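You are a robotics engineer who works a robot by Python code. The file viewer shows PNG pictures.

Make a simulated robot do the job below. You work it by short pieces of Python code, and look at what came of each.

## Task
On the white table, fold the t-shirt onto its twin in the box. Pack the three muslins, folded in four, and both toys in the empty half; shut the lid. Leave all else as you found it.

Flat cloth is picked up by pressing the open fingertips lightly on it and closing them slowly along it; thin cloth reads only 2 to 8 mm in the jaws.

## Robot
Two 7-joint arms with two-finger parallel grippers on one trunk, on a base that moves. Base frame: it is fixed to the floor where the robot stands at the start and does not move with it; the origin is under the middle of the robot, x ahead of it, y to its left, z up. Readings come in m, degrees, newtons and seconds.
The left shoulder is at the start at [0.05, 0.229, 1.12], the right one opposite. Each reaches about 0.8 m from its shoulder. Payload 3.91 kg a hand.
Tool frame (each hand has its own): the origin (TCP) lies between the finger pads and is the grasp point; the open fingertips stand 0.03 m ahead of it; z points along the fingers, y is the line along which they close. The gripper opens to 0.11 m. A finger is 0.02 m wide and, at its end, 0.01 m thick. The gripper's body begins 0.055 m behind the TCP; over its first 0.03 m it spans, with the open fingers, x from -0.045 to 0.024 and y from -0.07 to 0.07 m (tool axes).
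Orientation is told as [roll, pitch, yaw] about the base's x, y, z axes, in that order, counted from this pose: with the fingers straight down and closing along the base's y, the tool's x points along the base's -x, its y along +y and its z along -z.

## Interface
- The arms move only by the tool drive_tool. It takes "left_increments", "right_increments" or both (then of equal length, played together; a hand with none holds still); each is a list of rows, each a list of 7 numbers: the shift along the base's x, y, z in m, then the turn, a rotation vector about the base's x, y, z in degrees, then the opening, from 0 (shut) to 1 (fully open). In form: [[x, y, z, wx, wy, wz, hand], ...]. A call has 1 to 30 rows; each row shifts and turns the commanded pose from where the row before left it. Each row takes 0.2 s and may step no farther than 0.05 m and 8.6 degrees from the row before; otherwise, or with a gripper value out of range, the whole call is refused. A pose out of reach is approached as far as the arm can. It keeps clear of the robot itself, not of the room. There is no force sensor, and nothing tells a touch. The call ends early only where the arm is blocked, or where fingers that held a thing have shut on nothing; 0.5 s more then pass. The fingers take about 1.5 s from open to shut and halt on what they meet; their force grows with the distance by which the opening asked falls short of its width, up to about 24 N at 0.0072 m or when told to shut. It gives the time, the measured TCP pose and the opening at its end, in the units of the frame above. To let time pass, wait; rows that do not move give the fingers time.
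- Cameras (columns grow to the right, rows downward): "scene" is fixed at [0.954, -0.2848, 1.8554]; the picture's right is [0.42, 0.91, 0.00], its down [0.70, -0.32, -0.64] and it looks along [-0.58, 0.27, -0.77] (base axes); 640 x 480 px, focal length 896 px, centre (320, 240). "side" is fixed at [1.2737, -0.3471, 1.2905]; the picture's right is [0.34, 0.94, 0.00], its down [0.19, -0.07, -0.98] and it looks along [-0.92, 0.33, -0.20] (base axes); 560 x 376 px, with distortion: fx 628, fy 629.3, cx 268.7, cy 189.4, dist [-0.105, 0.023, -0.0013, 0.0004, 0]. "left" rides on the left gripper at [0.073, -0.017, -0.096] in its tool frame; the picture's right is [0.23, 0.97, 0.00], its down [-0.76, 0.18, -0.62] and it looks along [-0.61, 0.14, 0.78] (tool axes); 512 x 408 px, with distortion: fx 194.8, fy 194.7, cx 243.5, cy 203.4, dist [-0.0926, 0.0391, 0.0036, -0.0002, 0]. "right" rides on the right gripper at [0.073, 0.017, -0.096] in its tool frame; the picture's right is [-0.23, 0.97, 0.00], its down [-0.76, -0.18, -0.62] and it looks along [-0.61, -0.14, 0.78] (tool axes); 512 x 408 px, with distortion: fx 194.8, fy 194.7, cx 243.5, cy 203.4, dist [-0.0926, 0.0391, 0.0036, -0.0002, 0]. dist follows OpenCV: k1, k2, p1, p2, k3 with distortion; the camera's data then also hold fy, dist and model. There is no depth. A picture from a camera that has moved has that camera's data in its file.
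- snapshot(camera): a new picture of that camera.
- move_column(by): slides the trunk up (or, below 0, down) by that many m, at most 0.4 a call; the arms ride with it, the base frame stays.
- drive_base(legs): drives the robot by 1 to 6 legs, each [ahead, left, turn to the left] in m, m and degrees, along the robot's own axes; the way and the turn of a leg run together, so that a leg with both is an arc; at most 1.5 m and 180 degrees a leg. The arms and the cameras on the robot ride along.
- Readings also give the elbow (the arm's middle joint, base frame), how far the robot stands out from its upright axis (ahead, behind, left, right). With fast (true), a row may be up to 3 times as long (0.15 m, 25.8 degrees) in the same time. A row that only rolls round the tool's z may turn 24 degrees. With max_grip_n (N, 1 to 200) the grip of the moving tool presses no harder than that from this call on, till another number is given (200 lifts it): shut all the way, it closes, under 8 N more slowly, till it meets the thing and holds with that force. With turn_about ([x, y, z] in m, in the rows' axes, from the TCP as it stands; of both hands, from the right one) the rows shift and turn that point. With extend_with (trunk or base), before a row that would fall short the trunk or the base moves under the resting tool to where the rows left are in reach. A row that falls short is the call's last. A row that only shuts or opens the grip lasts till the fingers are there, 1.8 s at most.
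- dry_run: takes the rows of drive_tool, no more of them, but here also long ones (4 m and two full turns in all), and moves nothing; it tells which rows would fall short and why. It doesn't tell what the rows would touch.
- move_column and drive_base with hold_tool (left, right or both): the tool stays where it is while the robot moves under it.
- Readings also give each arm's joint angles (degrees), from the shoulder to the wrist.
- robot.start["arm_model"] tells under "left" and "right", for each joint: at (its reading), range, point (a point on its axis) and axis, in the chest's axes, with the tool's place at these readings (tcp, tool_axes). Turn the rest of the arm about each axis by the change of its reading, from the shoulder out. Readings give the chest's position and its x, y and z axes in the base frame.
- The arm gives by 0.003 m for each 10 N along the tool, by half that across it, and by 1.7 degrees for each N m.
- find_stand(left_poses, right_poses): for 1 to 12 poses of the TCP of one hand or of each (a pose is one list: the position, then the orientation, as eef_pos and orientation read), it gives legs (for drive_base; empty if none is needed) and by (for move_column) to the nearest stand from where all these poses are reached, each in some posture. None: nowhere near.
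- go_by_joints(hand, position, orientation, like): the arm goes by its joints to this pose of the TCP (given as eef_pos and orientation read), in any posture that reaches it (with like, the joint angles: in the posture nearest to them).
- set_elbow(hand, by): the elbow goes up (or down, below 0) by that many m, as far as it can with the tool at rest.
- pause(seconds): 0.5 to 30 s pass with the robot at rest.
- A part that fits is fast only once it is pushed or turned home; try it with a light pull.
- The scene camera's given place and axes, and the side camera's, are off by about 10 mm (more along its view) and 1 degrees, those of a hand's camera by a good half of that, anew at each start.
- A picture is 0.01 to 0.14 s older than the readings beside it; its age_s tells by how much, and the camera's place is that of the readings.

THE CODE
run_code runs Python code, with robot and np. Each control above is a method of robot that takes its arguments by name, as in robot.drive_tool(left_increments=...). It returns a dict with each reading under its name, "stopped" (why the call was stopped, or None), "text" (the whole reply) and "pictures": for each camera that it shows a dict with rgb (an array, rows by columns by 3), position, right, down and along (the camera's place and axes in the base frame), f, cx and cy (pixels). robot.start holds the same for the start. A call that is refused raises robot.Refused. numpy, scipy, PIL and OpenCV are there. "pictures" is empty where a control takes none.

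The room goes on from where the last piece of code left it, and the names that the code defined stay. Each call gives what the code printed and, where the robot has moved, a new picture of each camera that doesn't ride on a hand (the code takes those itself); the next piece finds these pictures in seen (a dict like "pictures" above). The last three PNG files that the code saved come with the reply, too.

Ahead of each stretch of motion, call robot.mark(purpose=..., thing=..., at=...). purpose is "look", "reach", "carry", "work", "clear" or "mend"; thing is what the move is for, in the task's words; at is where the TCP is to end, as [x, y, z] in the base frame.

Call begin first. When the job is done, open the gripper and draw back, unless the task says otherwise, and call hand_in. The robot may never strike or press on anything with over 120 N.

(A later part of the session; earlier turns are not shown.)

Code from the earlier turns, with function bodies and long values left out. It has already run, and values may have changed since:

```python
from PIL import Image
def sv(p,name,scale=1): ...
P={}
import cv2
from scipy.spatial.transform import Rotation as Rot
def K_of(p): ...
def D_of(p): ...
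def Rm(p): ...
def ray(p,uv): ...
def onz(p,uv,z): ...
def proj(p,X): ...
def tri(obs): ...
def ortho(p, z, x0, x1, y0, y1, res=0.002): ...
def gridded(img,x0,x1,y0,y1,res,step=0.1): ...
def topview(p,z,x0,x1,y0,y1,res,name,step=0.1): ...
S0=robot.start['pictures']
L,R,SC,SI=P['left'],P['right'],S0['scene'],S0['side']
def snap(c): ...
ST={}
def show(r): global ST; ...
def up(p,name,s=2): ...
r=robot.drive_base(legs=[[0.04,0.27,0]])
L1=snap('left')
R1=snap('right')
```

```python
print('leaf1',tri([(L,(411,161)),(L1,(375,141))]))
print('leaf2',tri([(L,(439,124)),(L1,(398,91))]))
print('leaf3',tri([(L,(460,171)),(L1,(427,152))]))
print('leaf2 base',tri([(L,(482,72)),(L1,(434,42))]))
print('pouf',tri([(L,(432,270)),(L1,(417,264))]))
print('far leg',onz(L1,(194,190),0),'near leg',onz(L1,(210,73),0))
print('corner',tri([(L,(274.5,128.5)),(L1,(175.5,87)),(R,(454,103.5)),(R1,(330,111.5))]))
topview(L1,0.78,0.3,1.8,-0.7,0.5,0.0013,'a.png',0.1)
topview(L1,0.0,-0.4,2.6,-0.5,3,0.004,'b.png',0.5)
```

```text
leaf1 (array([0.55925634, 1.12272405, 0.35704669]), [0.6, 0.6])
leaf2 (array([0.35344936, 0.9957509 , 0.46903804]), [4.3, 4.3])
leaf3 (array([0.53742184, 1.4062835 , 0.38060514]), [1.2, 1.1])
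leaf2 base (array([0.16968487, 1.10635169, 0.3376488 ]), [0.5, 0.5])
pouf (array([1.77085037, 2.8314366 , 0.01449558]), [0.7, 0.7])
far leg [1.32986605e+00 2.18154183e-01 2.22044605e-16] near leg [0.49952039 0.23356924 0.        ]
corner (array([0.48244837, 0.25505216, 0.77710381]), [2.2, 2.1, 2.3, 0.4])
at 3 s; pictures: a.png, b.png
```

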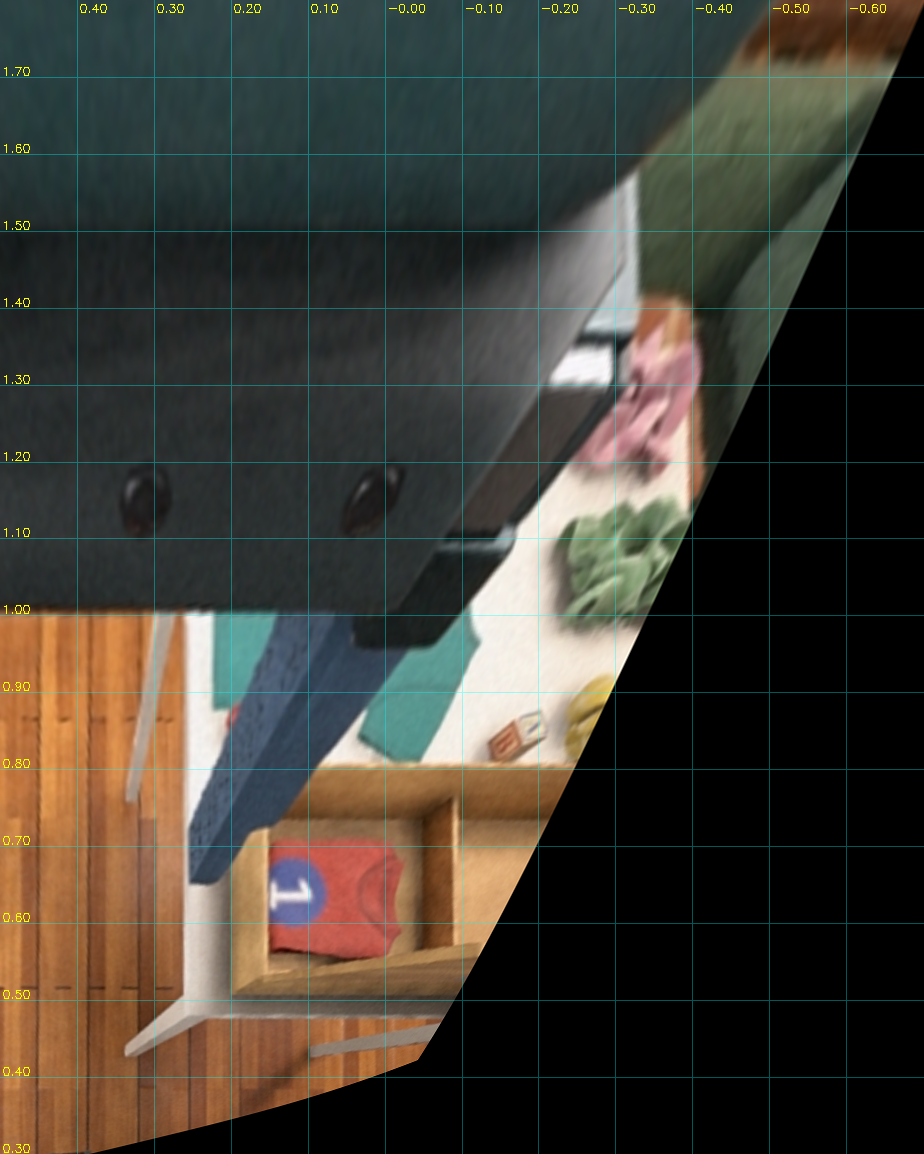

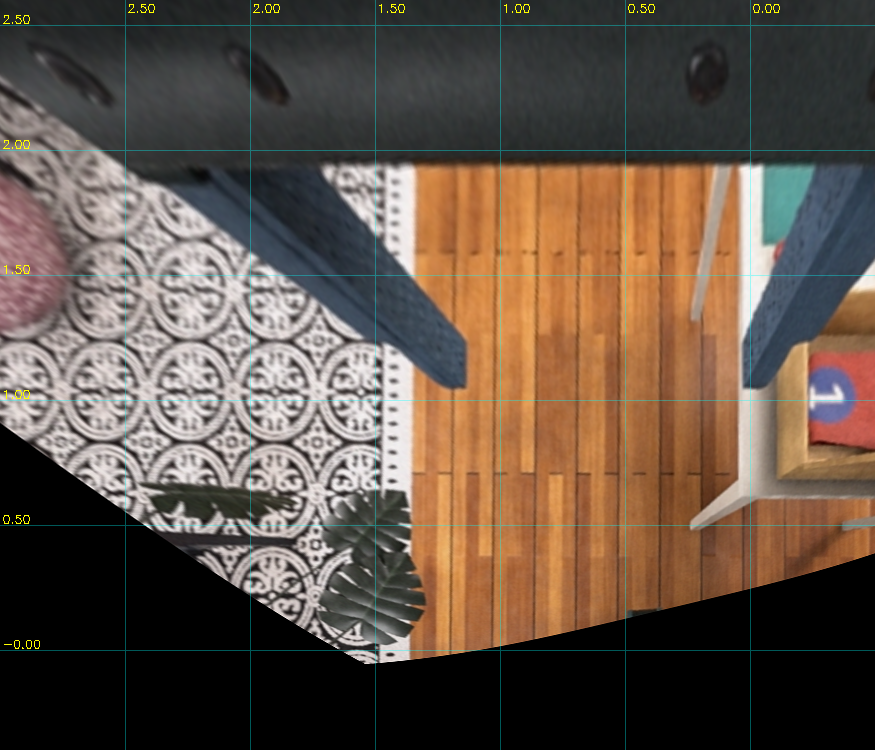

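```python
print('chest stripe',tri([(SC,(236,45)),(SI,(229,116))]))
r=robot.drive_base(legs=[[0.08,0.33,-45]]); show(r)
L2=snap('left');R2=snap('right')
up(L2,'a.png');up(R2,'b.png')
```

```text
chest stripe (array([ 0.12472211, -0.01257081,  1.18530089]), [0.1, 0.0])
{'stopped': None, 'clock': 6.6, 'left_eef_pos': [0.6407, 0.3421, 1.1941], 'left_orientation': [-0.1, 0.5, -44.5], 'left_grip_width': 0.11, 'right_eef_pos': [0.3554, 0.133, 1.143], 'right_orientation': [0.2, -0.5, -45.0], 'right_grip_width': 0.11, 'robot x, y, heading': [0.2363, 0.5315, -44.8], 'chest position': [0.2337, 0.5337, 1.1198]}
at 7 s; pictures: scene, side, a.png, b.png
```

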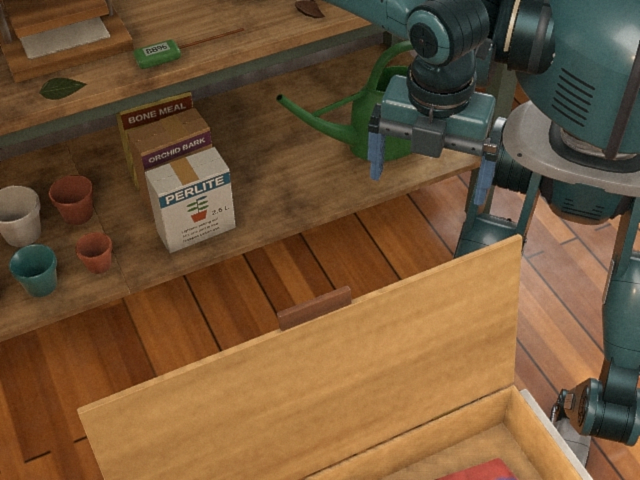

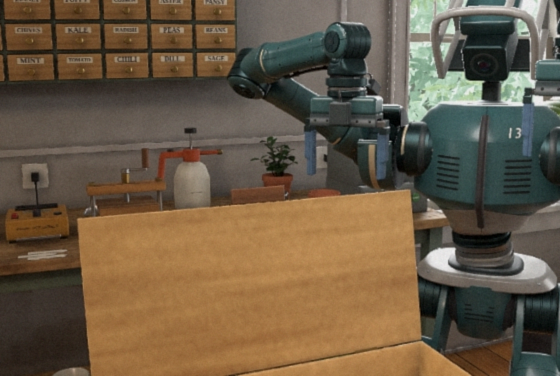

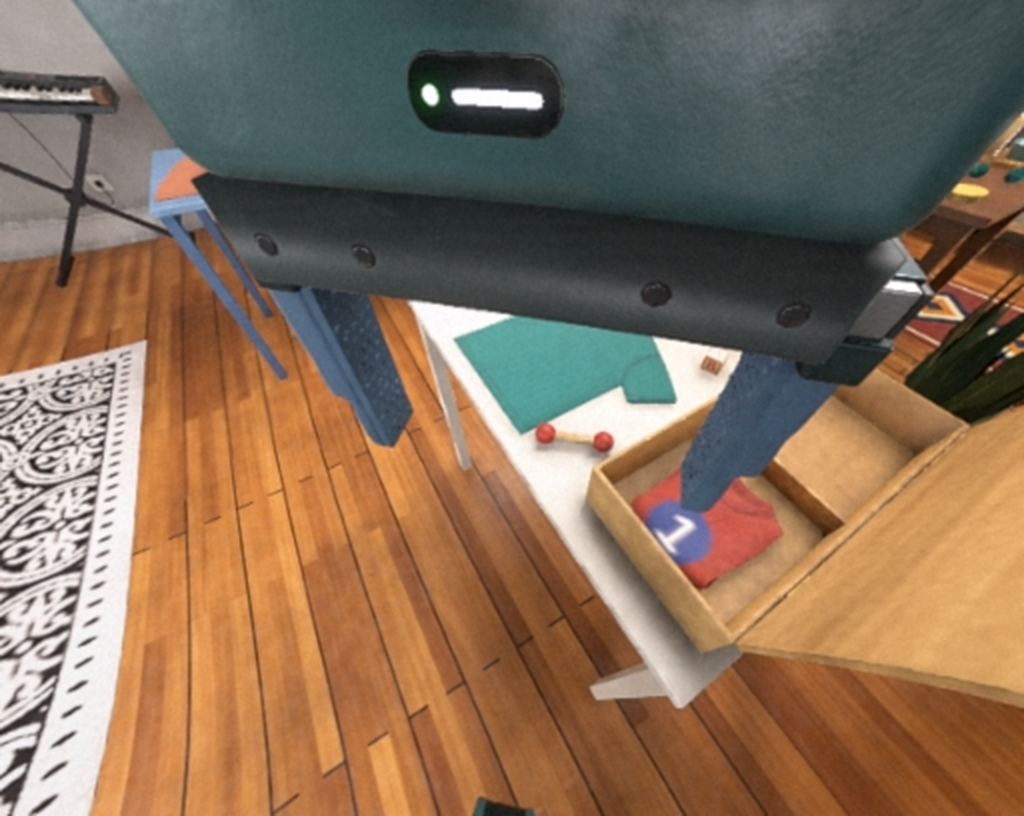

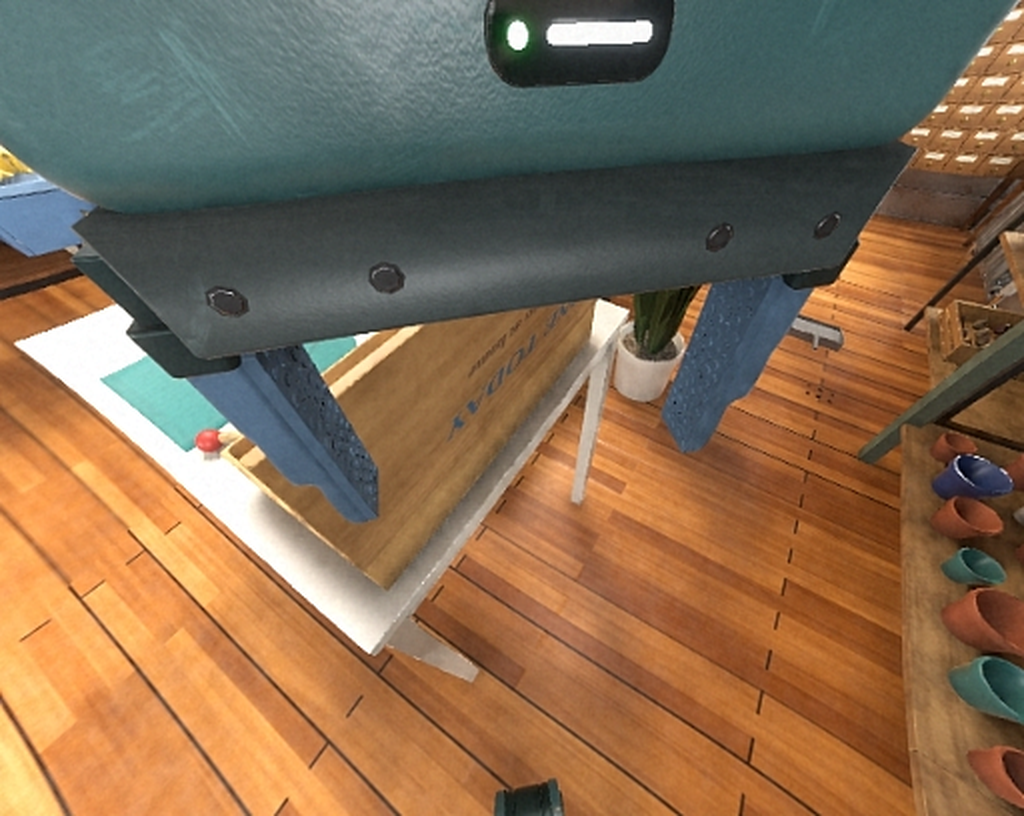

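```python
def leg(frm,to):
    th0=np.radians(frm[2]); d=np.array(to[:2])-np.array(frm[:2])
    dl=np.array([[np.cos(th0),np.sin(th0)],[-np.sin(th0),np.cos(th0)]])@d
    th=np.radians(to[2]-frm[2])
    V=np.eye(2) if abs(th)<1e-6 else np.array([[np.sin(th),np.cos(th)-1],[1-np.cos(th),np.sin(th)]])/th
    a=np.linalg.solve(V,dl); return [float(a[0]),float(a[1]),float(to[2]-frm[2])]
print('shirt hem',onz(L2,(511-228,407-170),0.78),onz(L2,(511-261,407-217),0.78))
b0=ST['robot x, y, heading']
r=robot.drive_base(legs=[leg(b0,[0.58,0.62,-90]),leg([0.58,0.62,-90],[1.0,0.52,-90])]); show(r); print(r['text'])
L3=snap('left');R3=snap('right')
up(L3,'a.png');up(R3,'b.png')
```

```text
shirt hem [1.13701421 0.21765467 0.78      ] [0.88207157 0.2189102  0.78      ]
{'stopped': None, 'clock': 14.1, 'left_eef_pos': [1.1439, 0.0942, 1.1946], 'left_orientation': [-0.1, 0.5, -90.1], 'left_grip_width': 0.11, 'right_eef_pos': [0.795, 0.1514, 1.143], 'right_orientation': [0.2, -0.5, -90.6], 'right_grip_width': 0.11, 'robot x, y, heading': [0.9968, 0.5173, -90.5], 'chest position': [0.9962, 0.5188, 1.1199]}
clock: 14.1
left_eef_pos: [1.1439, 0.0942, 1.1946]
left_orientation: [-0.1, 0.5, -90.1]
left_grip_width: 0.11
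left_joint angles: [142.7, 30.3, -115.7, 88.4, -46.0, 97.0, -129.4]
left_elbow: [1.365, 0.2909, 1.335]
right_eef_pos: [0.795, 0.1514, 1.143]
right_orientation: [0.2, -0.5, -90.6]
right_grip_width: 0.11
right_joint angles: [136.8, 48.0, -106.1, 109.9, -55.0, 97.9, -119.8]
right_elbow: [0.5481, 0.3162, 1.2781]
trunk travel left (down, up): [-0.34, 0.163]
robot x, y, heading: [0.9968, 0.5173, -90.5]
stands out: [0.47, 0.3, 0.44, 0.51]
chest position: [0.9962, 0.5188, 1.1199]
chest axes: [[-0.0073, -1.0, 0.0004], [1.0, -0.0073, 0.0004], [-0.0004, 0.0004, 1.0]]
at 14 s; pictures: scene, side, a.png, b.png
```

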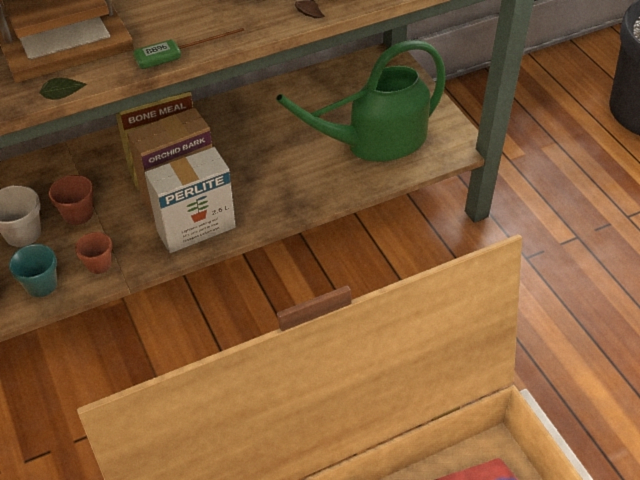

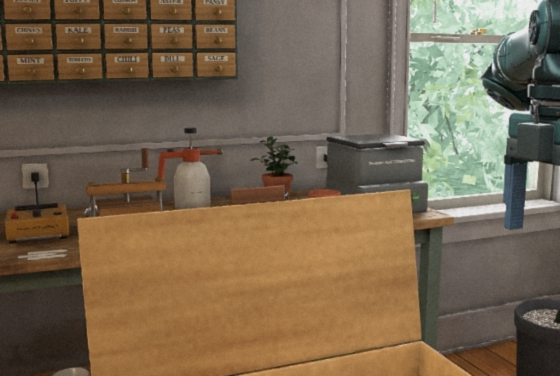

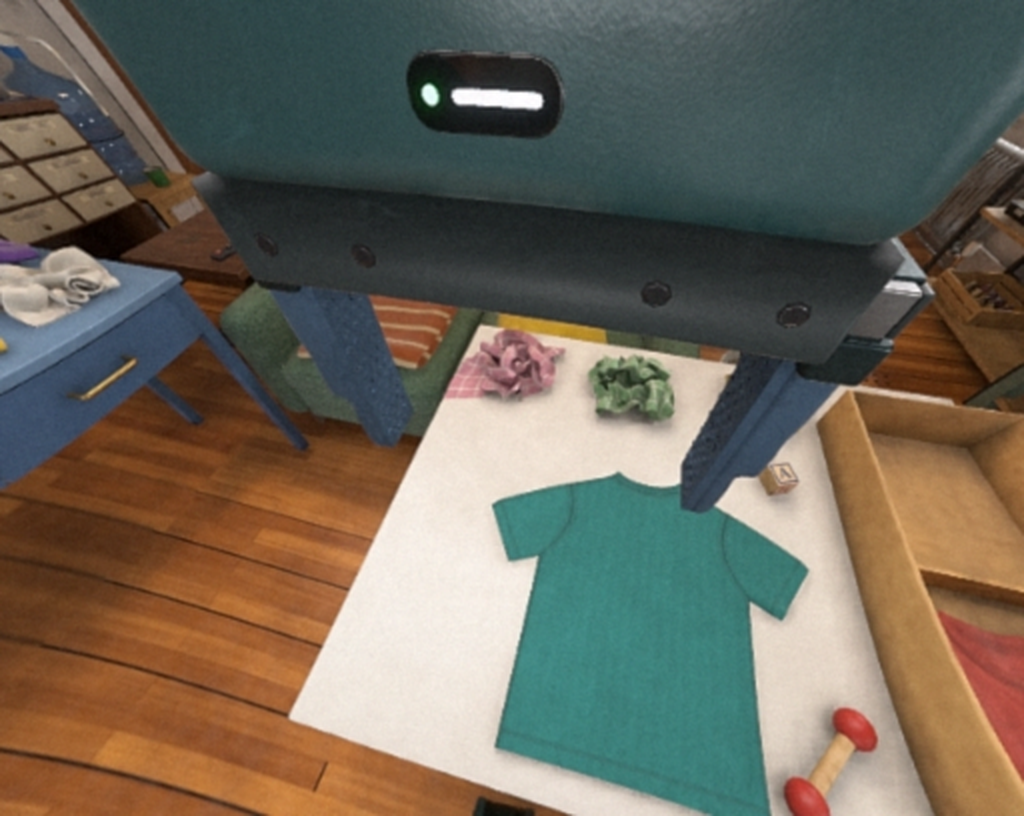

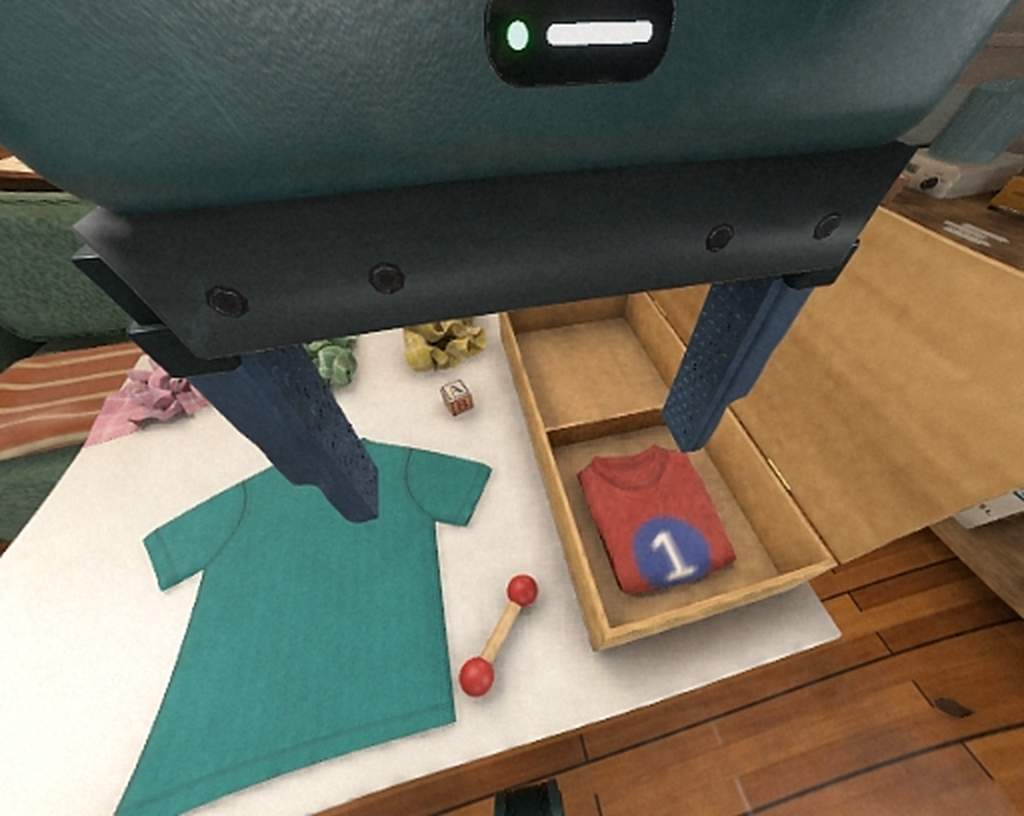

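```python
def tv(p,z,x0,x1,y0,y1,res,step=0.05,grid=True):
    # robot's view: up=-y, left=+x
    img=ortho(p,z,x0,x1,y0,y1,res)  # rows: x desc, cols: y desc
    img=np.ascontiguousarray(img.transpose(1,0,2)[::-1])  # rows: y asc, cols: x desc
    if not grid: return img
    H=img.shape[0]; ytop=y1-(H-1)*res
    ov=img.copy()
    xs=np.arange(np.ceil(x0/step)*step,x1,step); ys=np.arange(np.ceil(y0/step)*step,y1,step)
    for x in xs:
        c=int(round((x1-x)/res)); cv2.line(ov,(c,0),(c,H),(0,90,255),1)
    for y in ys:
        r=int(round((y-ytop)/res)); cv2.line(ov,(0,r),(img.shape[1],r),(0,90,255),1)
    img=cv2.addWeighted(ov,0.3,img,0.7,0)
    for x in xs:
        c=int(round((x1-x)/res)); cv2.putText(img,'%.2f'%x,(c+2,12),0,0.4,(255,0,0),1)
    for y in ys:
        r=int(round((y-ytop)/res)); cv2.putText(img,'%.2f'%y,(2,r-2),0,0.4,(255,0,0),1)
    return img
def save(img,n): Image.fromarray(img).save(n)
def U(u,v): return (511.5-(u+0.5)/2+0.0, 407.5-(v+0.5)/2+0.0)   # from upright 2x picture to raw px
pairs={'slvL_top':((493,503),(144,540)),'slvL_bot':((510,561),(162,591)),'pitL':((538,555),(203,569)),'slvR_top':((808,569),(491,468)),'slvR_bot':((783,619),(467,526)),'pitR':((749,601),(436,521)),'ball1':((854,729),(522,590)),'ball2':((807,798),(477,677)),'blockA':((783,474),(455,391))}
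for k,(a,b) in pairs.items(): print(k,tri([(L3,U(*a)),(R3,U(*b))]))
save(tv(L3,0.778,0.45,1.42,-0.45,0.32,0.0008),'a.png')
save(tv(R3,0.778,0.45,1.42,-0.45,0.32,0.0008),'b.png')
```

```text
slvL_top (array([ 1.23186379, -0.03493935,  0.79939262]), [0.1, 0.1])
slvL_bot (array([1.18893414, 0.03435598, 0.80034577]), [0.3, 0.4])
pitL (array([1.15713951, 0.01679552, 0.79389583]), [0.5, 0.6])
slvR_top (array([ 0.81011243, -0.04252067,  0.78446405]), [1.5, 1.4])
slvR_bot (array([0.85209234, 0.02795558, 0.78366234]), [0.6, 0.6])
pitR (array([0.88933284, 0.01280341, 0.78066927]), [1.1, 1.1])
ball1 (array([0.80371744, 0.11986235, 0.79363462]), [1.3, 1.1])
ball2 (array([0.86331771, 0.18587153, 0.79446531]), [1.2, 0.9])
blockA (array([ 0.83960319, -0.16283268,  0.81445908]), [1.5, 1.5])
at 14 s; pictures: a.png, b.png
```

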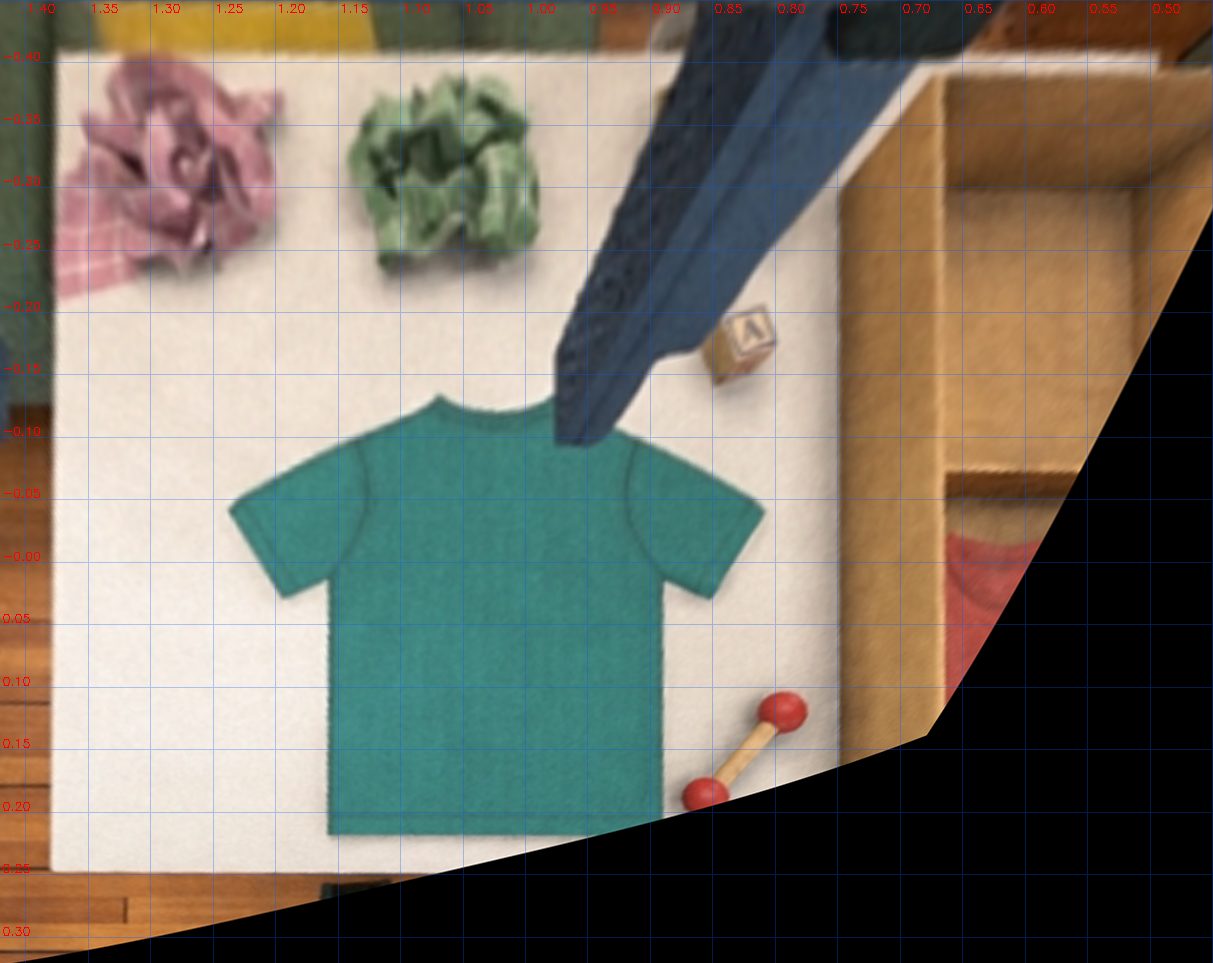

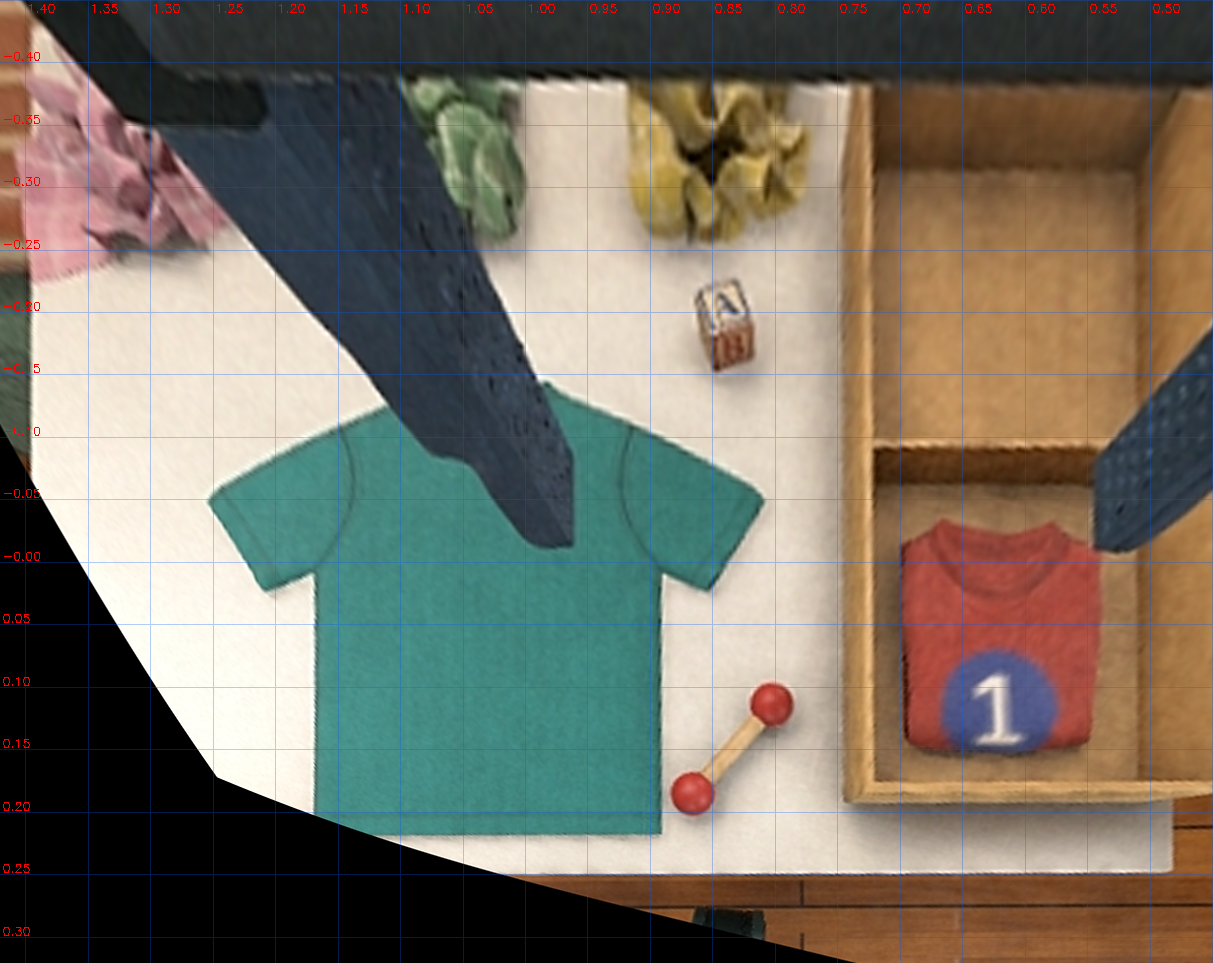

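```python
R0=np.array([[-1,0,0],[0,1,0],[0,0,-1.]])
def Rtool(o): return Rot.from_euler('xyz',o,degrees=True).as_matrix()@R0
def crop(p,c,w=30,s=10,pts=None):
    x0,y0=int(c[0]-w),int(c[1]-w)
    im=Image.fromarray(p['rgb']).crop((x0,y0,x0+2*w,y0+2*w)).resize((2*w*s,2*w*s),Image.BICUBIC)
    a=np.array(im)
    for k in range(0,2*w):
        if (x0+k)%10==0: cv2.line(a,(k*s+s//2,0),(k*s+s//2,8),(255,255,0),1); cv2.putText(a,str(x0+k),(k*s-8,20),0,0.4,(255,255,0),1)
        if (y0+k)%10==0: cv2.line(a,(0,k*s+s//2),(8,k*s+s//2),(255,255,0),1); cv2.putText(a,str(y0+k),(10,k*s+8),0,0.4,(255,255,0),1)
    if pts is not None:
        for q in pts: cv2.circle(a,(int((q[0]-x0+0.5)*s),int((q[1]-y0+0.5)*s)),3,(255,0,0),-1)
    return a
rows=[]
for h,p in (('left',L3),('right',R3)):
    T=Rtool(ST[h+'_orientation']); t=np.array(ST[h+'_eef_pos'])
    print(h,T.T@(p['position']-t),(T.T@Rm(p)).T)
    row=[]
    for sg in (-1,1):
        pts=[t+T@np.array([x,sg*y,z]) for x in (-0.01,0.01) for y in (0.055,0.065) for z in (0.03,)]
        uv=proj(p,pts); print(uv.round(1).tolist())
        row.append(crop(p,uv.mean(0),pts=uv,w=25))
    rows.append(np.hstack(row))
save(np.vstack(rows),'a.png')
```

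```text
left [ 0.07330346 -0.01729258 -0.0951339 ] [[ 0.22585608  0.97415988  0.00125132]
 [-0.76164593  0.17738591 -0.6232413 ]
 [-0.60735863  0.13980978  0.78202859]]
[[169.3, 175.1], [155.9, 172.6], [169.4, 150.5], [154.8, 147.7]]
[[306.5, 201.4], [317.4, 203.6], [317.3, 181.3], [328.9, 183.9]]
right [ 0.07204014  0.01687357 -0.09617401] [[-0.22841646  0.97356294  0.00106027]
 [-0.76159522 -0.17800616 -0.62312641]
 [-0.60646404 -0.14313982  0.78212042]]
[[181.4, 199.4], [170.4, 201.6], [170.6, 179.2], [159.0, 181.9]]
[[318.5, 172.8], [332.0, 170.3], [318.3, 148.0], [333.0, 145.2]]
at 14 s; pictures: a.png
```

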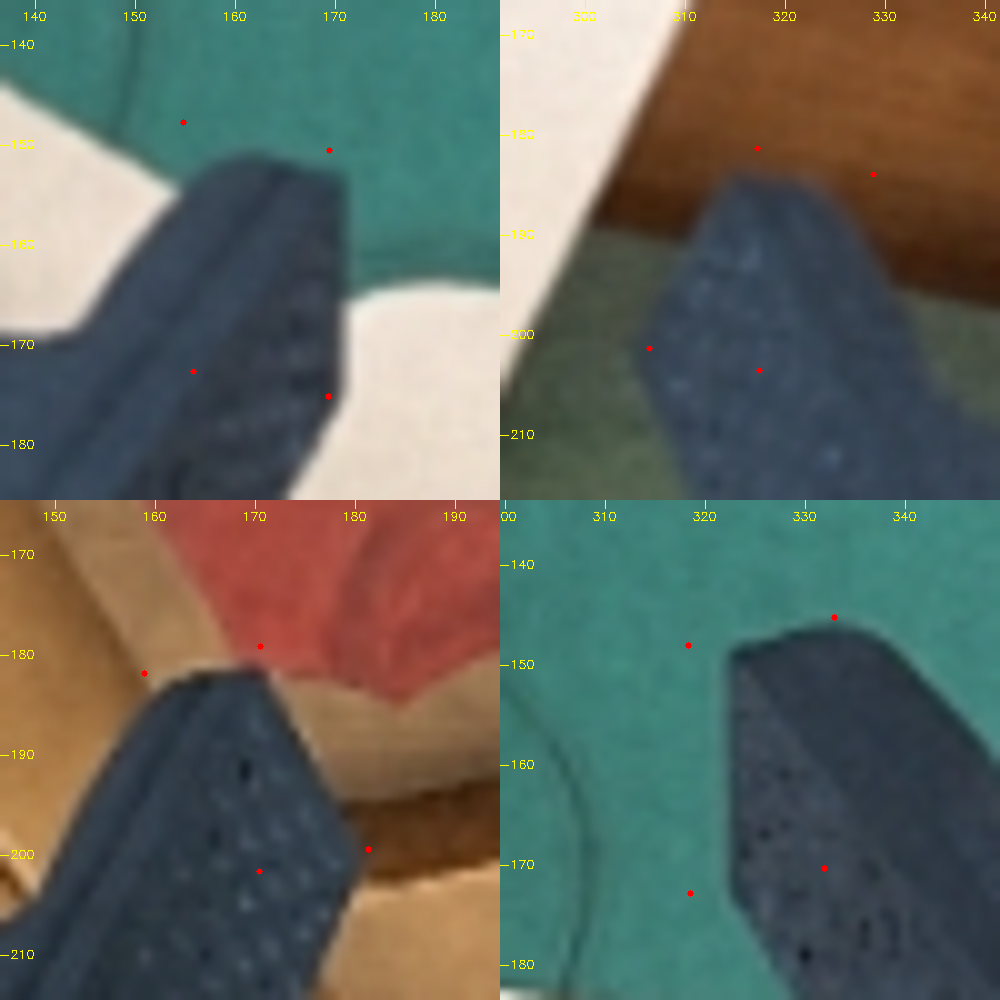

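```python
VW={'L':L,'L1':L1,'L2':L2,'L3':L3,'R':R,'R1':R1,'R2':R2,'R3':R3}
zt=0.778
guess={'tNR':(0.482,0.251,zt),'tNL':(1.38,0.25,zt),'tFR':(0.482,-0.41,zt),'hemL':(1.157,0.218,zt),'hemR':(0.89,0.218,zt),'sRt':(0.809,-0.042,zt),'sRb':(0.852,0.027,zt),'sLt':(1.24,-0.044,zt),'sLb':(1.197,0.027,zt),'ball1':(0.804,0.12,0.794),'ball2':(0.863,0.186,0.794)}
rows=[];labs=[]
for vn,p in VW.items():
    row=[]
    for k,X in guess.items():
        uv=proj(p,X)[0]
        if 6<uv[0]<506 and 6<uv[1]<402 and (np.array(X)-p['position'])@p['along']>0.05:
            a=crop(p,uv,w=10,s=6,pts=[uv]); 
        else: a=np.zeros((120,120,3),np.uint8)
        cv2.putText(a,vn+' '+k,(2,115),0,0.4,(0,0,255),1); row.append(a)
    rows.append(np.hstack(row))
save(np.vstack(rows),'a.png')
```

```text
at 14 s; pictures: a.png
```

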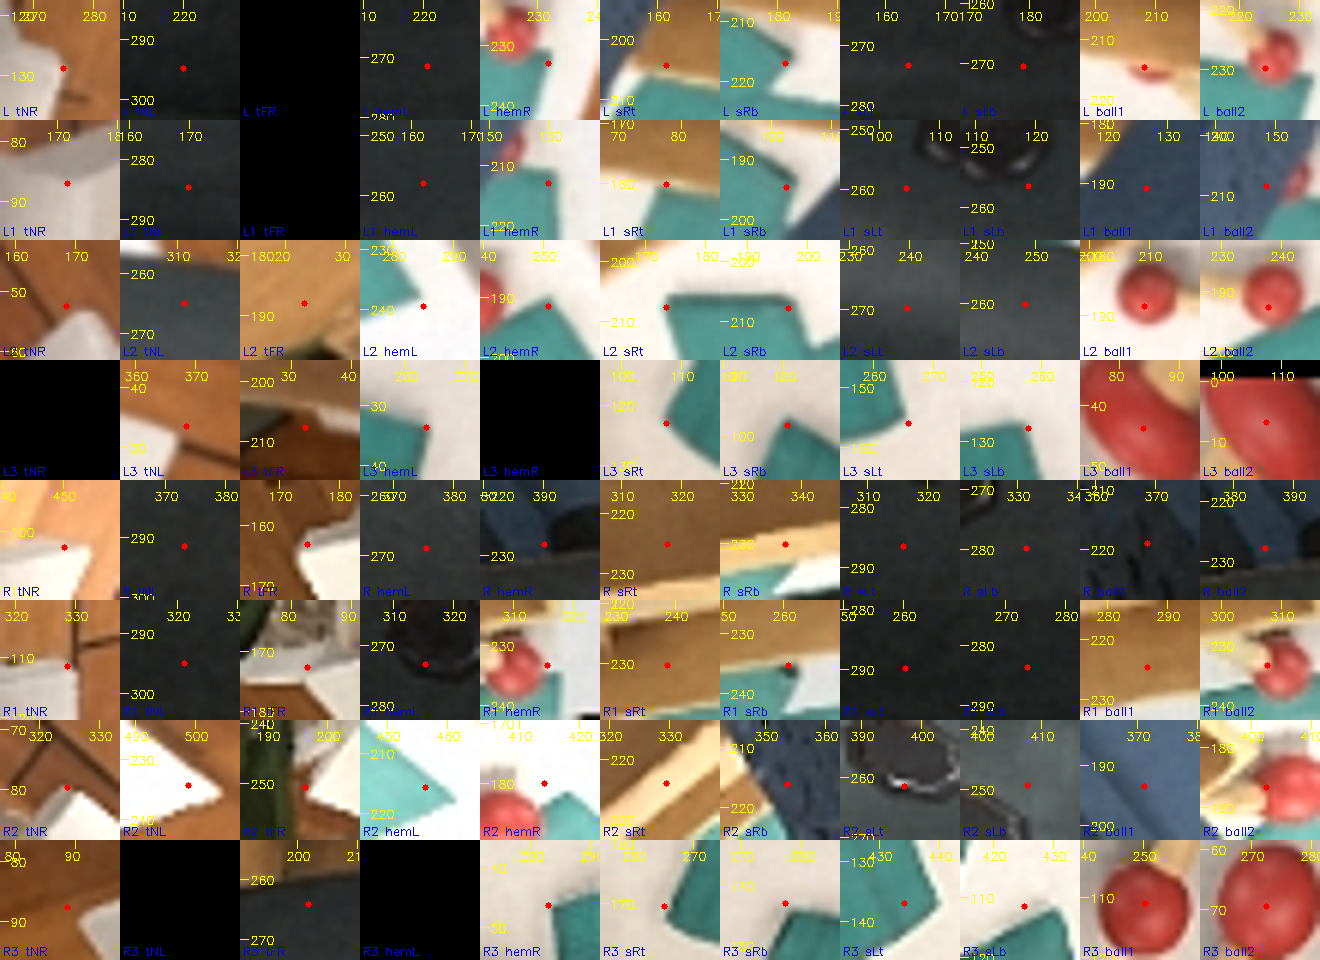

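```python
from scipy.optimize import least_squares
off={('L','hemR'):(7,-13),('L','sRb'):(9,-3),('L','ball2'):(7,-14),('L1','hemR'):(11,-16),('L1','sRb'):(13,-9),
('L2','tNR'):(25,2),('L2','hemL'):(0,-10),('L2','hemR'):(1,-7),('L2','sRt'):(-2,-13),('L2','sRb'):(8,-14),('L2','ball1'):(3,-14),('L2','ball2'):(4,-12),
('L3','tNL'):(-7,6),('L3','hemL'):(5,-2),('L3','sRt'):(-3,-1),('L3','sRb'):(0,-8),('L3','sLt'):(-3,0),('L3','sLb'):(-2,-7),
('R','tNR'):(28,1),('R','tFR'):(-11,8),('R1','tNR'):(11,2),('R1','tFR'):(-4,13),('R1','sRb'):(14,3),('R1','ball2'):(16,4),
('R2','tNR'):(10,4),('R2','tNL'):(36,8),('R2','tFR'):(-2,2),('R2','hemL'):(34,13),('R2','hemR'):(25,8),('R2','ball2'):(28,2),
('R3','tNR'):(9,5),('R3','hemR'):(3,-1),('R3','sRt'):(4,3),('R3','sRb'):(0,-1),('R3','sLt'):(39,3),('R3','sLb'):(37,0),('R3','ball1'):(-1,8),('R3','ball2'):(7,-5)}
OBS=[(v,k,proj(VW[v],guess[k])[0]+np.array(o)/6) for (v,k),o in off.items()]
keys=list(guess)
CAMT={'left':np.array([0.073,-0.017,-0.096]),'right':np.array([0.073,0.017,-0.096])}
CAMR={h:Rtool(ST[h+'_orientation']).T@Rm(p) for h,p in (('left',L3),('right',R3))}
fing={'left':[((-1,-1),(171,176)),((1,-1),(171.2,153)),((-1,1),(305,201.5)),((1,1),(315.3,183.7))],'right':[((-1,-1),(181.3,200.5)),((1,-1),(171,181)),((-1,1),(322.3,173)),((1,1),(322.3,148.5))]}
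def corr(p,c):
    q=dict(p); R_=Rm(p); q['position']=np.array(p['position'])+R_@c[3:6]; R2_=R_@Rot.from_rotvec(c[:3]).as_matrix()
    q['right'],q['down'],q['along']=R2_.T
    if len(c)>6: q['f']=p['f']*(1+c[6]); q['fy']=p['fy']*(1+c[6])
    return q
def res(x,pr=False):
    C={'left':x[:6],'right':x[6:12]}; z=x[12]; hw=x[13]; zb=x[14]; XY=x[15:15+2*len(keys)].reshape(-1,2); TO={'left':x[-6:-3],'right':x[-3:]}
    out=[]
    for v,k,uv in OBS:
        h='left' if v[0]=='L' else 'right'
        q=corr(VW[v],C[h]); Rt_=Rm(VW[v])@CAMR[h].T; q['position']=q['position']+Rt_@TO[h]
        zz=z if k[0]=='t' else (zb if k[0]=='b' else z+0.003)
        e=proj(q,[*XY[keys.index(k)],zz])[0]-uv; out+=list(e/0.7)
        if pr: print(v,k,e.round(1),end='; ')
    for h in C:
        p=dict(L3); p['position']=CAMT[h]; p['right'],p['down'],p['along']=CAMR[h].T; q=corr(p,C[h])
        for (sx,sy),uv in fing[h]:
            e=proj(q,[sx*hw,sy*0.055,0.0295])[0]-uv; out+=list(e/0.8)
            if pr: print(h,e.round(1))
        out+=list(C[h][:3]/0.008)+list(C[h][3:]/0.003)+list(TO[h]/0.002)
    return np.array(out)
x0=np.r_[np.zeros(12),0.778,0.0095,0.794,np.array([guess[k][:2] for k in keys]).ravel(),np.zeros(6)]
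sol=least_squares(res,x0,loss='soft_l1'); x=sol.x; res(x,True)
print(np.degrees(x[:3]),x[3:6],np.degrees(x[6:9]),x[9:12],x[12:15],x[-6:]); 
cov=np.linalg.inv(sol.jac.T@sol.jac); print('sd z',np.sqrt(cov[12,12]))
for k,xy in zip(keys,x[15:-6].reshape(-1,2)): print(k,xy.round(4))
```

```text
L hemR [-0.4  0.2]; L sRb [ 0.3 -1.3]; L ball2 [0.  0.4]; L1 hemR [-0.7  0.7]; L1 sRb [ 0.1 -0.2]; L2 tNR [-2.7  0.3]; L2 hemL [0.2 0.3]; L2 hemR [-0.1 -0.5]; L2 sRt [0.3 0.2]; L2 sRb [-0.4  0.3]; L2 ball1 [-0.5  0.2]; L2 ball2 [0.2 0.1]; L3 tNL [-0.1 -0.1]; L3 hemL [-0.1  0.2]; L3 sRt [ 0.3 -0.5]; L3 sRb [-0.  -0.5]; L3 sLt [ 1.3 -0.3]; L3 sLb [0.8 0.3]; R tNR [ 0.2 -0.3]; R tFR [0.2 0. ]; R1 tNR [0.1 0.2]; R1 tFR [-0.2 -0.9]; R1 sRb [-0.1  0.3]; R1 ball2 [-0.2  0.2]; R2 tNR [ 0.8 -0.3]; R2 tNL [0.  0.5]; R2 tFR [0.9 1.4]; R2 hemL [ 0.1 -0.4]; R2 hemR [-0.2 -0.6]; R2 ball2 [-0.7 -0. ]; R3 tNR [0.4 0.2]; R3 hemR [ 0.1 -0.2]; R3 sRt [-0.4  1.2]; R3 sRb [0.7 0.2]; R3 sLt [-0.4  0.2]; R3 sLb [-0.7 -0.4]; R3 ball1 [ 0.  -0.3]; R3 ball2 [-0.2 -0.3]; left [ 0.  -0.1]
left [0.  0.3]
left [0.2 0.1]
left [-0.1 -0.6]
right [ 0.1 -0.2]
right [-0.2 -0.3]
right [-0.   0.2]
right [0.  0.4]
[-0.55235637 -0.13273465 -0.08617709] [ 0.00025371 -0.00247833 -0.00379671] [-0.0136689  -0.49749163 -0.07082345] [ 0.00016525 -0.00010472  0.00374117] [0.77695347 0.00954051 0.79404389] [ 0.00014206 -0.00059737 -0.00212303  0.00170116  0.00092405  0.00209834]
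sd z 0.003206358322702121
tNR [0.483 0.25 ]
tNL [1.3786 0.2479]
tFR [ 0.4823 -0.4184]
hemL [1.1569 0.2179]
hemR [0.887  0.2182]
sRt [ 0.8048 -0.0427]
sRb [0.8492 0.0298]
sLt [ 1.2412 -0.045 ]
sLb [1.1964 0.0277]
ball1 [0.8002 0.1194]
ball2 [0.8617 0.1877]
at 14 s; pictures: none, as the robot has not moved
```

```python
CAL={'left':x[:6].copy(),'right':x[6:12].copy()}; TOF={'left':x[-6:-3].copy(),'right':x[-3:].copy()}
def cal(p,h):
    q=corr(p,CAL[h]); q['position']=q['position']+(Rm(p)@CAMR[h].T)@TOF[h]; q['raw']=p; return q
def snap(h):
    p=robot.snapshot(camera=h)['pictures'][h]
    return cal(p,h) if h in CAL else p
V={k:cal(p,'left' if k[0]=='L' else 'right') for k,p in VW.items()}
ZT=0.777
print('box rim near-left',tri([(V['R3'],U(596,636)),(V['L2'],U(594,468))]))
print('box rim near-right',tri([(V['R3'],U(836,562)),(V['L2'],U(731,645))]))
print('box rim far-left',tri([(V['L3'],U(849,390)),(V['L'],(20,131))]))
print('box foot near-left',onz(V['R3'],U(594,652),ZT),'far-left',onz(V['L3'],U(817,428),ZT))
print('twin neck L',tri([(V['R3'],U(595,459)),(V['L1'],(69,128))]), 'neck R',tri([(V['R3'],U(655,446)),(V['L1'],(61.5,108))]))
save(tv(V['R3'],0.795,0.48,0.80,-0.35,0.25,0.0006),'a.png')
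save(np.hstack([tv(V['L3'],0.80,0.95,1.42,-0.45,-0.18,0.0006),tv(V['R3'],0.80,0.72,1.0,-0.45,-0.18,0.0006)]),'b.png')
save(tv(V['R3'],0.867,0.48,0.80,-0.35,0.25,0.0006),'c.png')
```

```text
box rim near-left (array([0.74785054, 0.18668264, 0.85258932]), [0.2, 0.1])
box rim near-right (array([0.50809428, 0.19301159, 0.86466466]), [1.8, 1.8])
box rim far-left (array([ 0.64444944, -0.42484502,  0.76512633]), [1.8, 3.8])
box foot near-left [0.7420197  0.19339541 0.777     ] far-left [ 0.74025084 -0.29526269  0.777     ]
twin neck L (array([ 0.65462384, -0.04509181,  0.74976589]), [0.9, 1.2]) neck R (array([ 0.58434679, -0.01585362,  0.79351569]), [0.5, 0.8])
at 14 s; pictures: a.png, b.png, c.png
```

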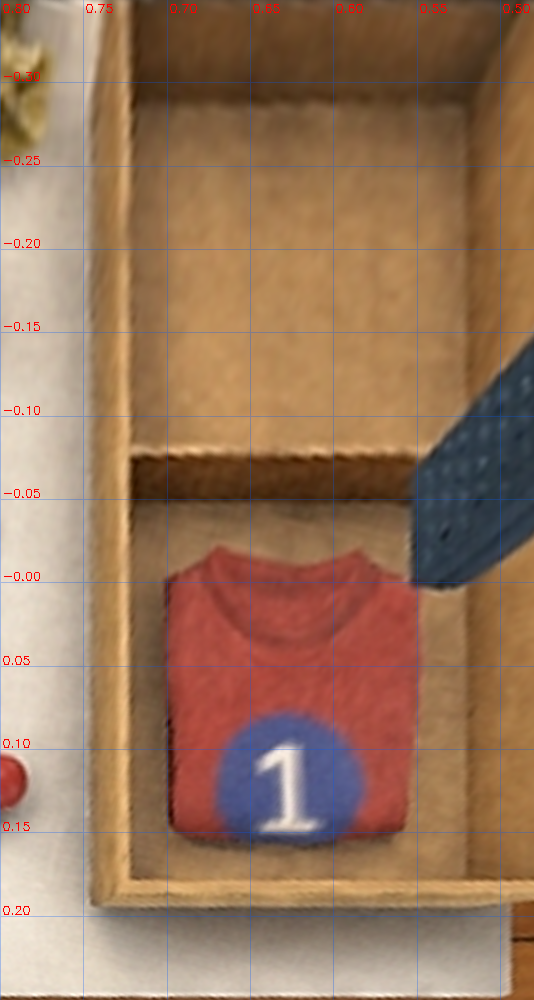

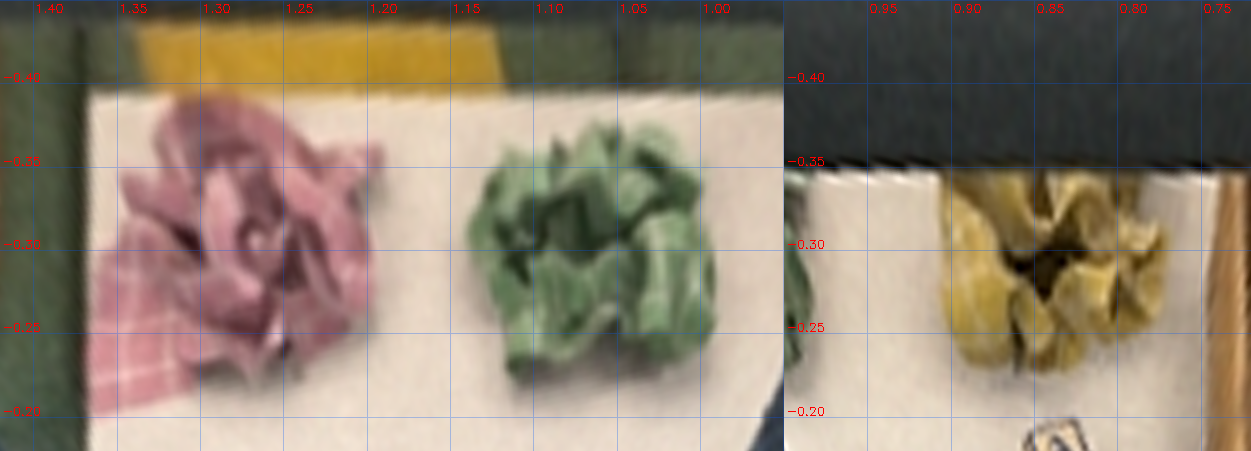

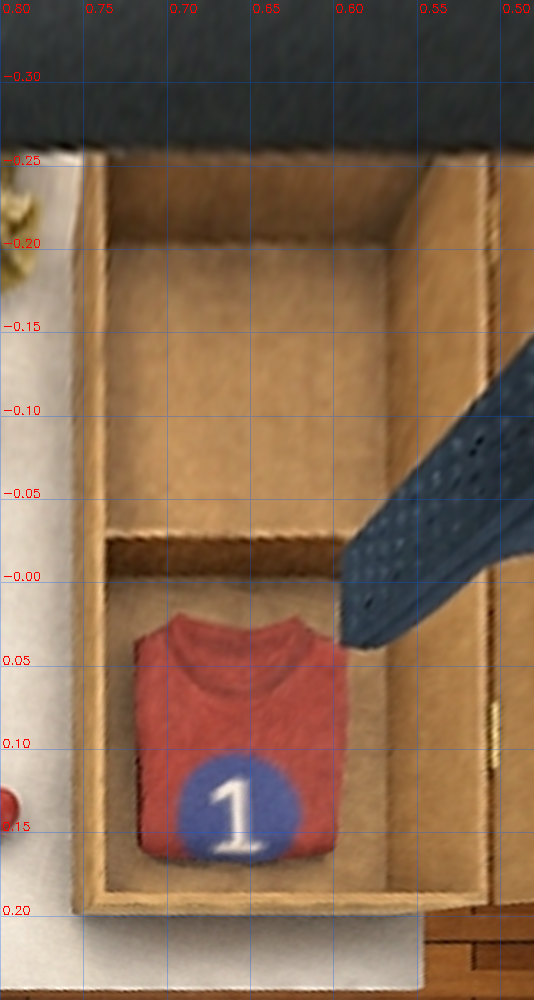

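```python
from scipy.interpolate import PchipInterpolator
from scipy.spatial.transform import RotationSpline, Slerp
def ORI(yaw=0,tilt=0,lean=0):
    # yaw: about z from the robot-facing pose (closing along x); tilt>0: wrist toward +x; lean>0: wrist toward +y (the robot)
    return Rot.from_euler('y',tilt,degrees=True).as_matrix()@Rot.from_euler('x',-lean,degrees=True).as_matrix()@Rtool([0,0,-90+yaw])
def eul(T): return Rot.from_matrix(T@R0.T).as_euler('xyz',degrees=True)
CMD={}
def sync(h=None):
    for k in (['left','right'] if h is None else [h]):
        g=CMD[k][2] if k in CMD else 0.11
        CMD[k]=(np.array(ST[k+'_eef_pos']),Rtool(ST[k+'_orientation']),g)
sync()
def tip(h,meas=False):
    if meas: return np.array(ST[h+'_eef_pos'])+0.03*Rtool(ST[h+'_orientation'])[:,2]
    return CMD[h][0]+0.03*CMD[h][1][:,2]
def traj(start,wps):
    # wps: (row index, fingertip position, rotation, opening in m); None keeps the last
    p0,T0,g0=start; ts=[0];ps=[p0+0.03*T0[:,2]];Ts=[T0];gs=[g0]
    for t,p,T,g in wps:
        ts.append(t); ps.append(ps[-1] if p is None else np.array(p,float)); Ts.append(Ts[-1] if T is None else T); gs.append(gs[-1] if g is None else g)
    n=int(round(ts[-1])); tt=np.arange(1,n+1)
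    from scipy.interpolate import CubicHermiteSpline
    def smooth(Y):
        Y=np.array(Y,float); d=PchipInterpolator(ts,Y,axis=0).derivative()(ts); d[0]*=0.3; d[-1]*=0.3
        return CubicHermiteSpline(ts,Y,d,axis=0)
    Pp=smooth(ps)(tt); G=np.interp(tt,ts,gs)
    ang=np.r_[0,np.cumsum([Rot.from_matrix(b@a.T).magnitude()+1e-6 for a,b in zip(Ts[:-1],Ts[1:])])]
    A=np.clip(0.5*smooth(ang)(tt)+0.5*np.interp(tt,ts,ang),0,ang[-1]); TT=Slerp(ang,Rot.from_matrix(np.array(Ts)))(A).as_matrix()
    return [(p-0.03*T[:,2],T,g) for p,T,g in zip(Pp,TT,G)]
def rows_of(start,tr):
    out=[];p,T,g=start
    for q,Q,k in tr:
        out.append([*map(float,q-p),*map(float,Rot.from_matrix(Q@T.T).as_rotvec(degrees=True)),float(np.clip(k/0.11,0,1))]); p,T=q,Q
    return out
def plan(left=None,right=None):
    tr={h:traj(CMD[h],w) for h,w in (('left',left),('right',right)) if w}
    n=max(len(t) for t in tr.values())
    for h in tr: tr[h]+=[tr[h][-1]]*(n-len(tr[h]))
    return tr,{h+'_increments':rows_of(CMD[h],tr[h]) for h in tr}
def brief(r):
    s='t=%.1f stopped=%s'%(r['clock'],r['stopped'])
    for h in ('left','right'):
        s+='\n %s tip %s (cmd %s) ori %s grip %.4f elbow %s q %s'%(h,tip(h,True).round(4),tip(h).round(4),r[h+'_orientation'],r[h+'_grip_width'],r[h+'_elbow'],r[h+'_joint angles'])
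    print(s)
def go(left=None,right=None,quiet=False,**kw):
    global ST
    tr,rows=plan(left,right); n=len(next(iter(rows.values())))
    for k,v in rows.items():
        a=np.array(v); ms,mr=np.linalg.norm(a[:,:3],axis=1).max(),np.linalg.norm(a[:,3:6],axis=1).max()
        if not kw.get('fast'): assert ms<=0.05 and mr<=8.6,(k,ms,mr)
    for i in range(0,n,30):
        r=robot.drive_tool(**{k:v[i:i+30] for k,v in rows.items()},**kw); ST=r
        for h in tr: CMD[h]=tr[h][min(i+30,n)-1]
        if r['stopped']:
            print('STOPPED',r['text']); sync(); break
    if not quiet: brief(r)
    return r
def dry(left=None,right=None,every=1):
    tr,_=plan(left,right); n=len(next(iter(tr.values())))
    every=max(every,int(np.ceil(n/30)))
    idx=sorted(set(list(range(n-1,-1,-every))))
    r=robot.dry_run(**{h+'_increments':rows_of(CMD[h],[tr[h][i] for i in idx]) for h in tr}); print('rows',n,'every',every,r['text']); return r
r=dry(left=[(15,[0.906,0.206,0.80],ORI(),0.03),(18,[0.92,0.206,0.778],None,0),(22,[0.95,0.206,0.805],ORI(0,10),None),(26,[0.985,0.206,0.787],ORI(0,30),None),(29,[1.03,0.206,0.82],ORI(0,30),None)],
    right=[(15,[0.831,-0.037,0.80],ORI(),0.03),(18,[0.846,-0.037,0.778],None,0),(22,[0.95,-0.037,0.86],ORI(0,10,10),None),(26,[1.055,-0.037,0.787],ORI(0,25,20),None),(29,[1.10,-0.037,0.82],ORI(0,20,25),None)])
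print(r.keys())
```

```text
rows 29 every 1 right hand would fall short: row 28 (row 28: joint 2 at its end (1 is at the shoulder); short by 0.009 m and 1.0 degrees; the last pose is in reach with the trunk moved by -0.05 m; with extend_with the robot looks for a place from which the rows are in reach)
dict_keys(['stopped', 'text', 'right hand would fall short', 'pictures'])
at 14 s; pictures: scene, side
```

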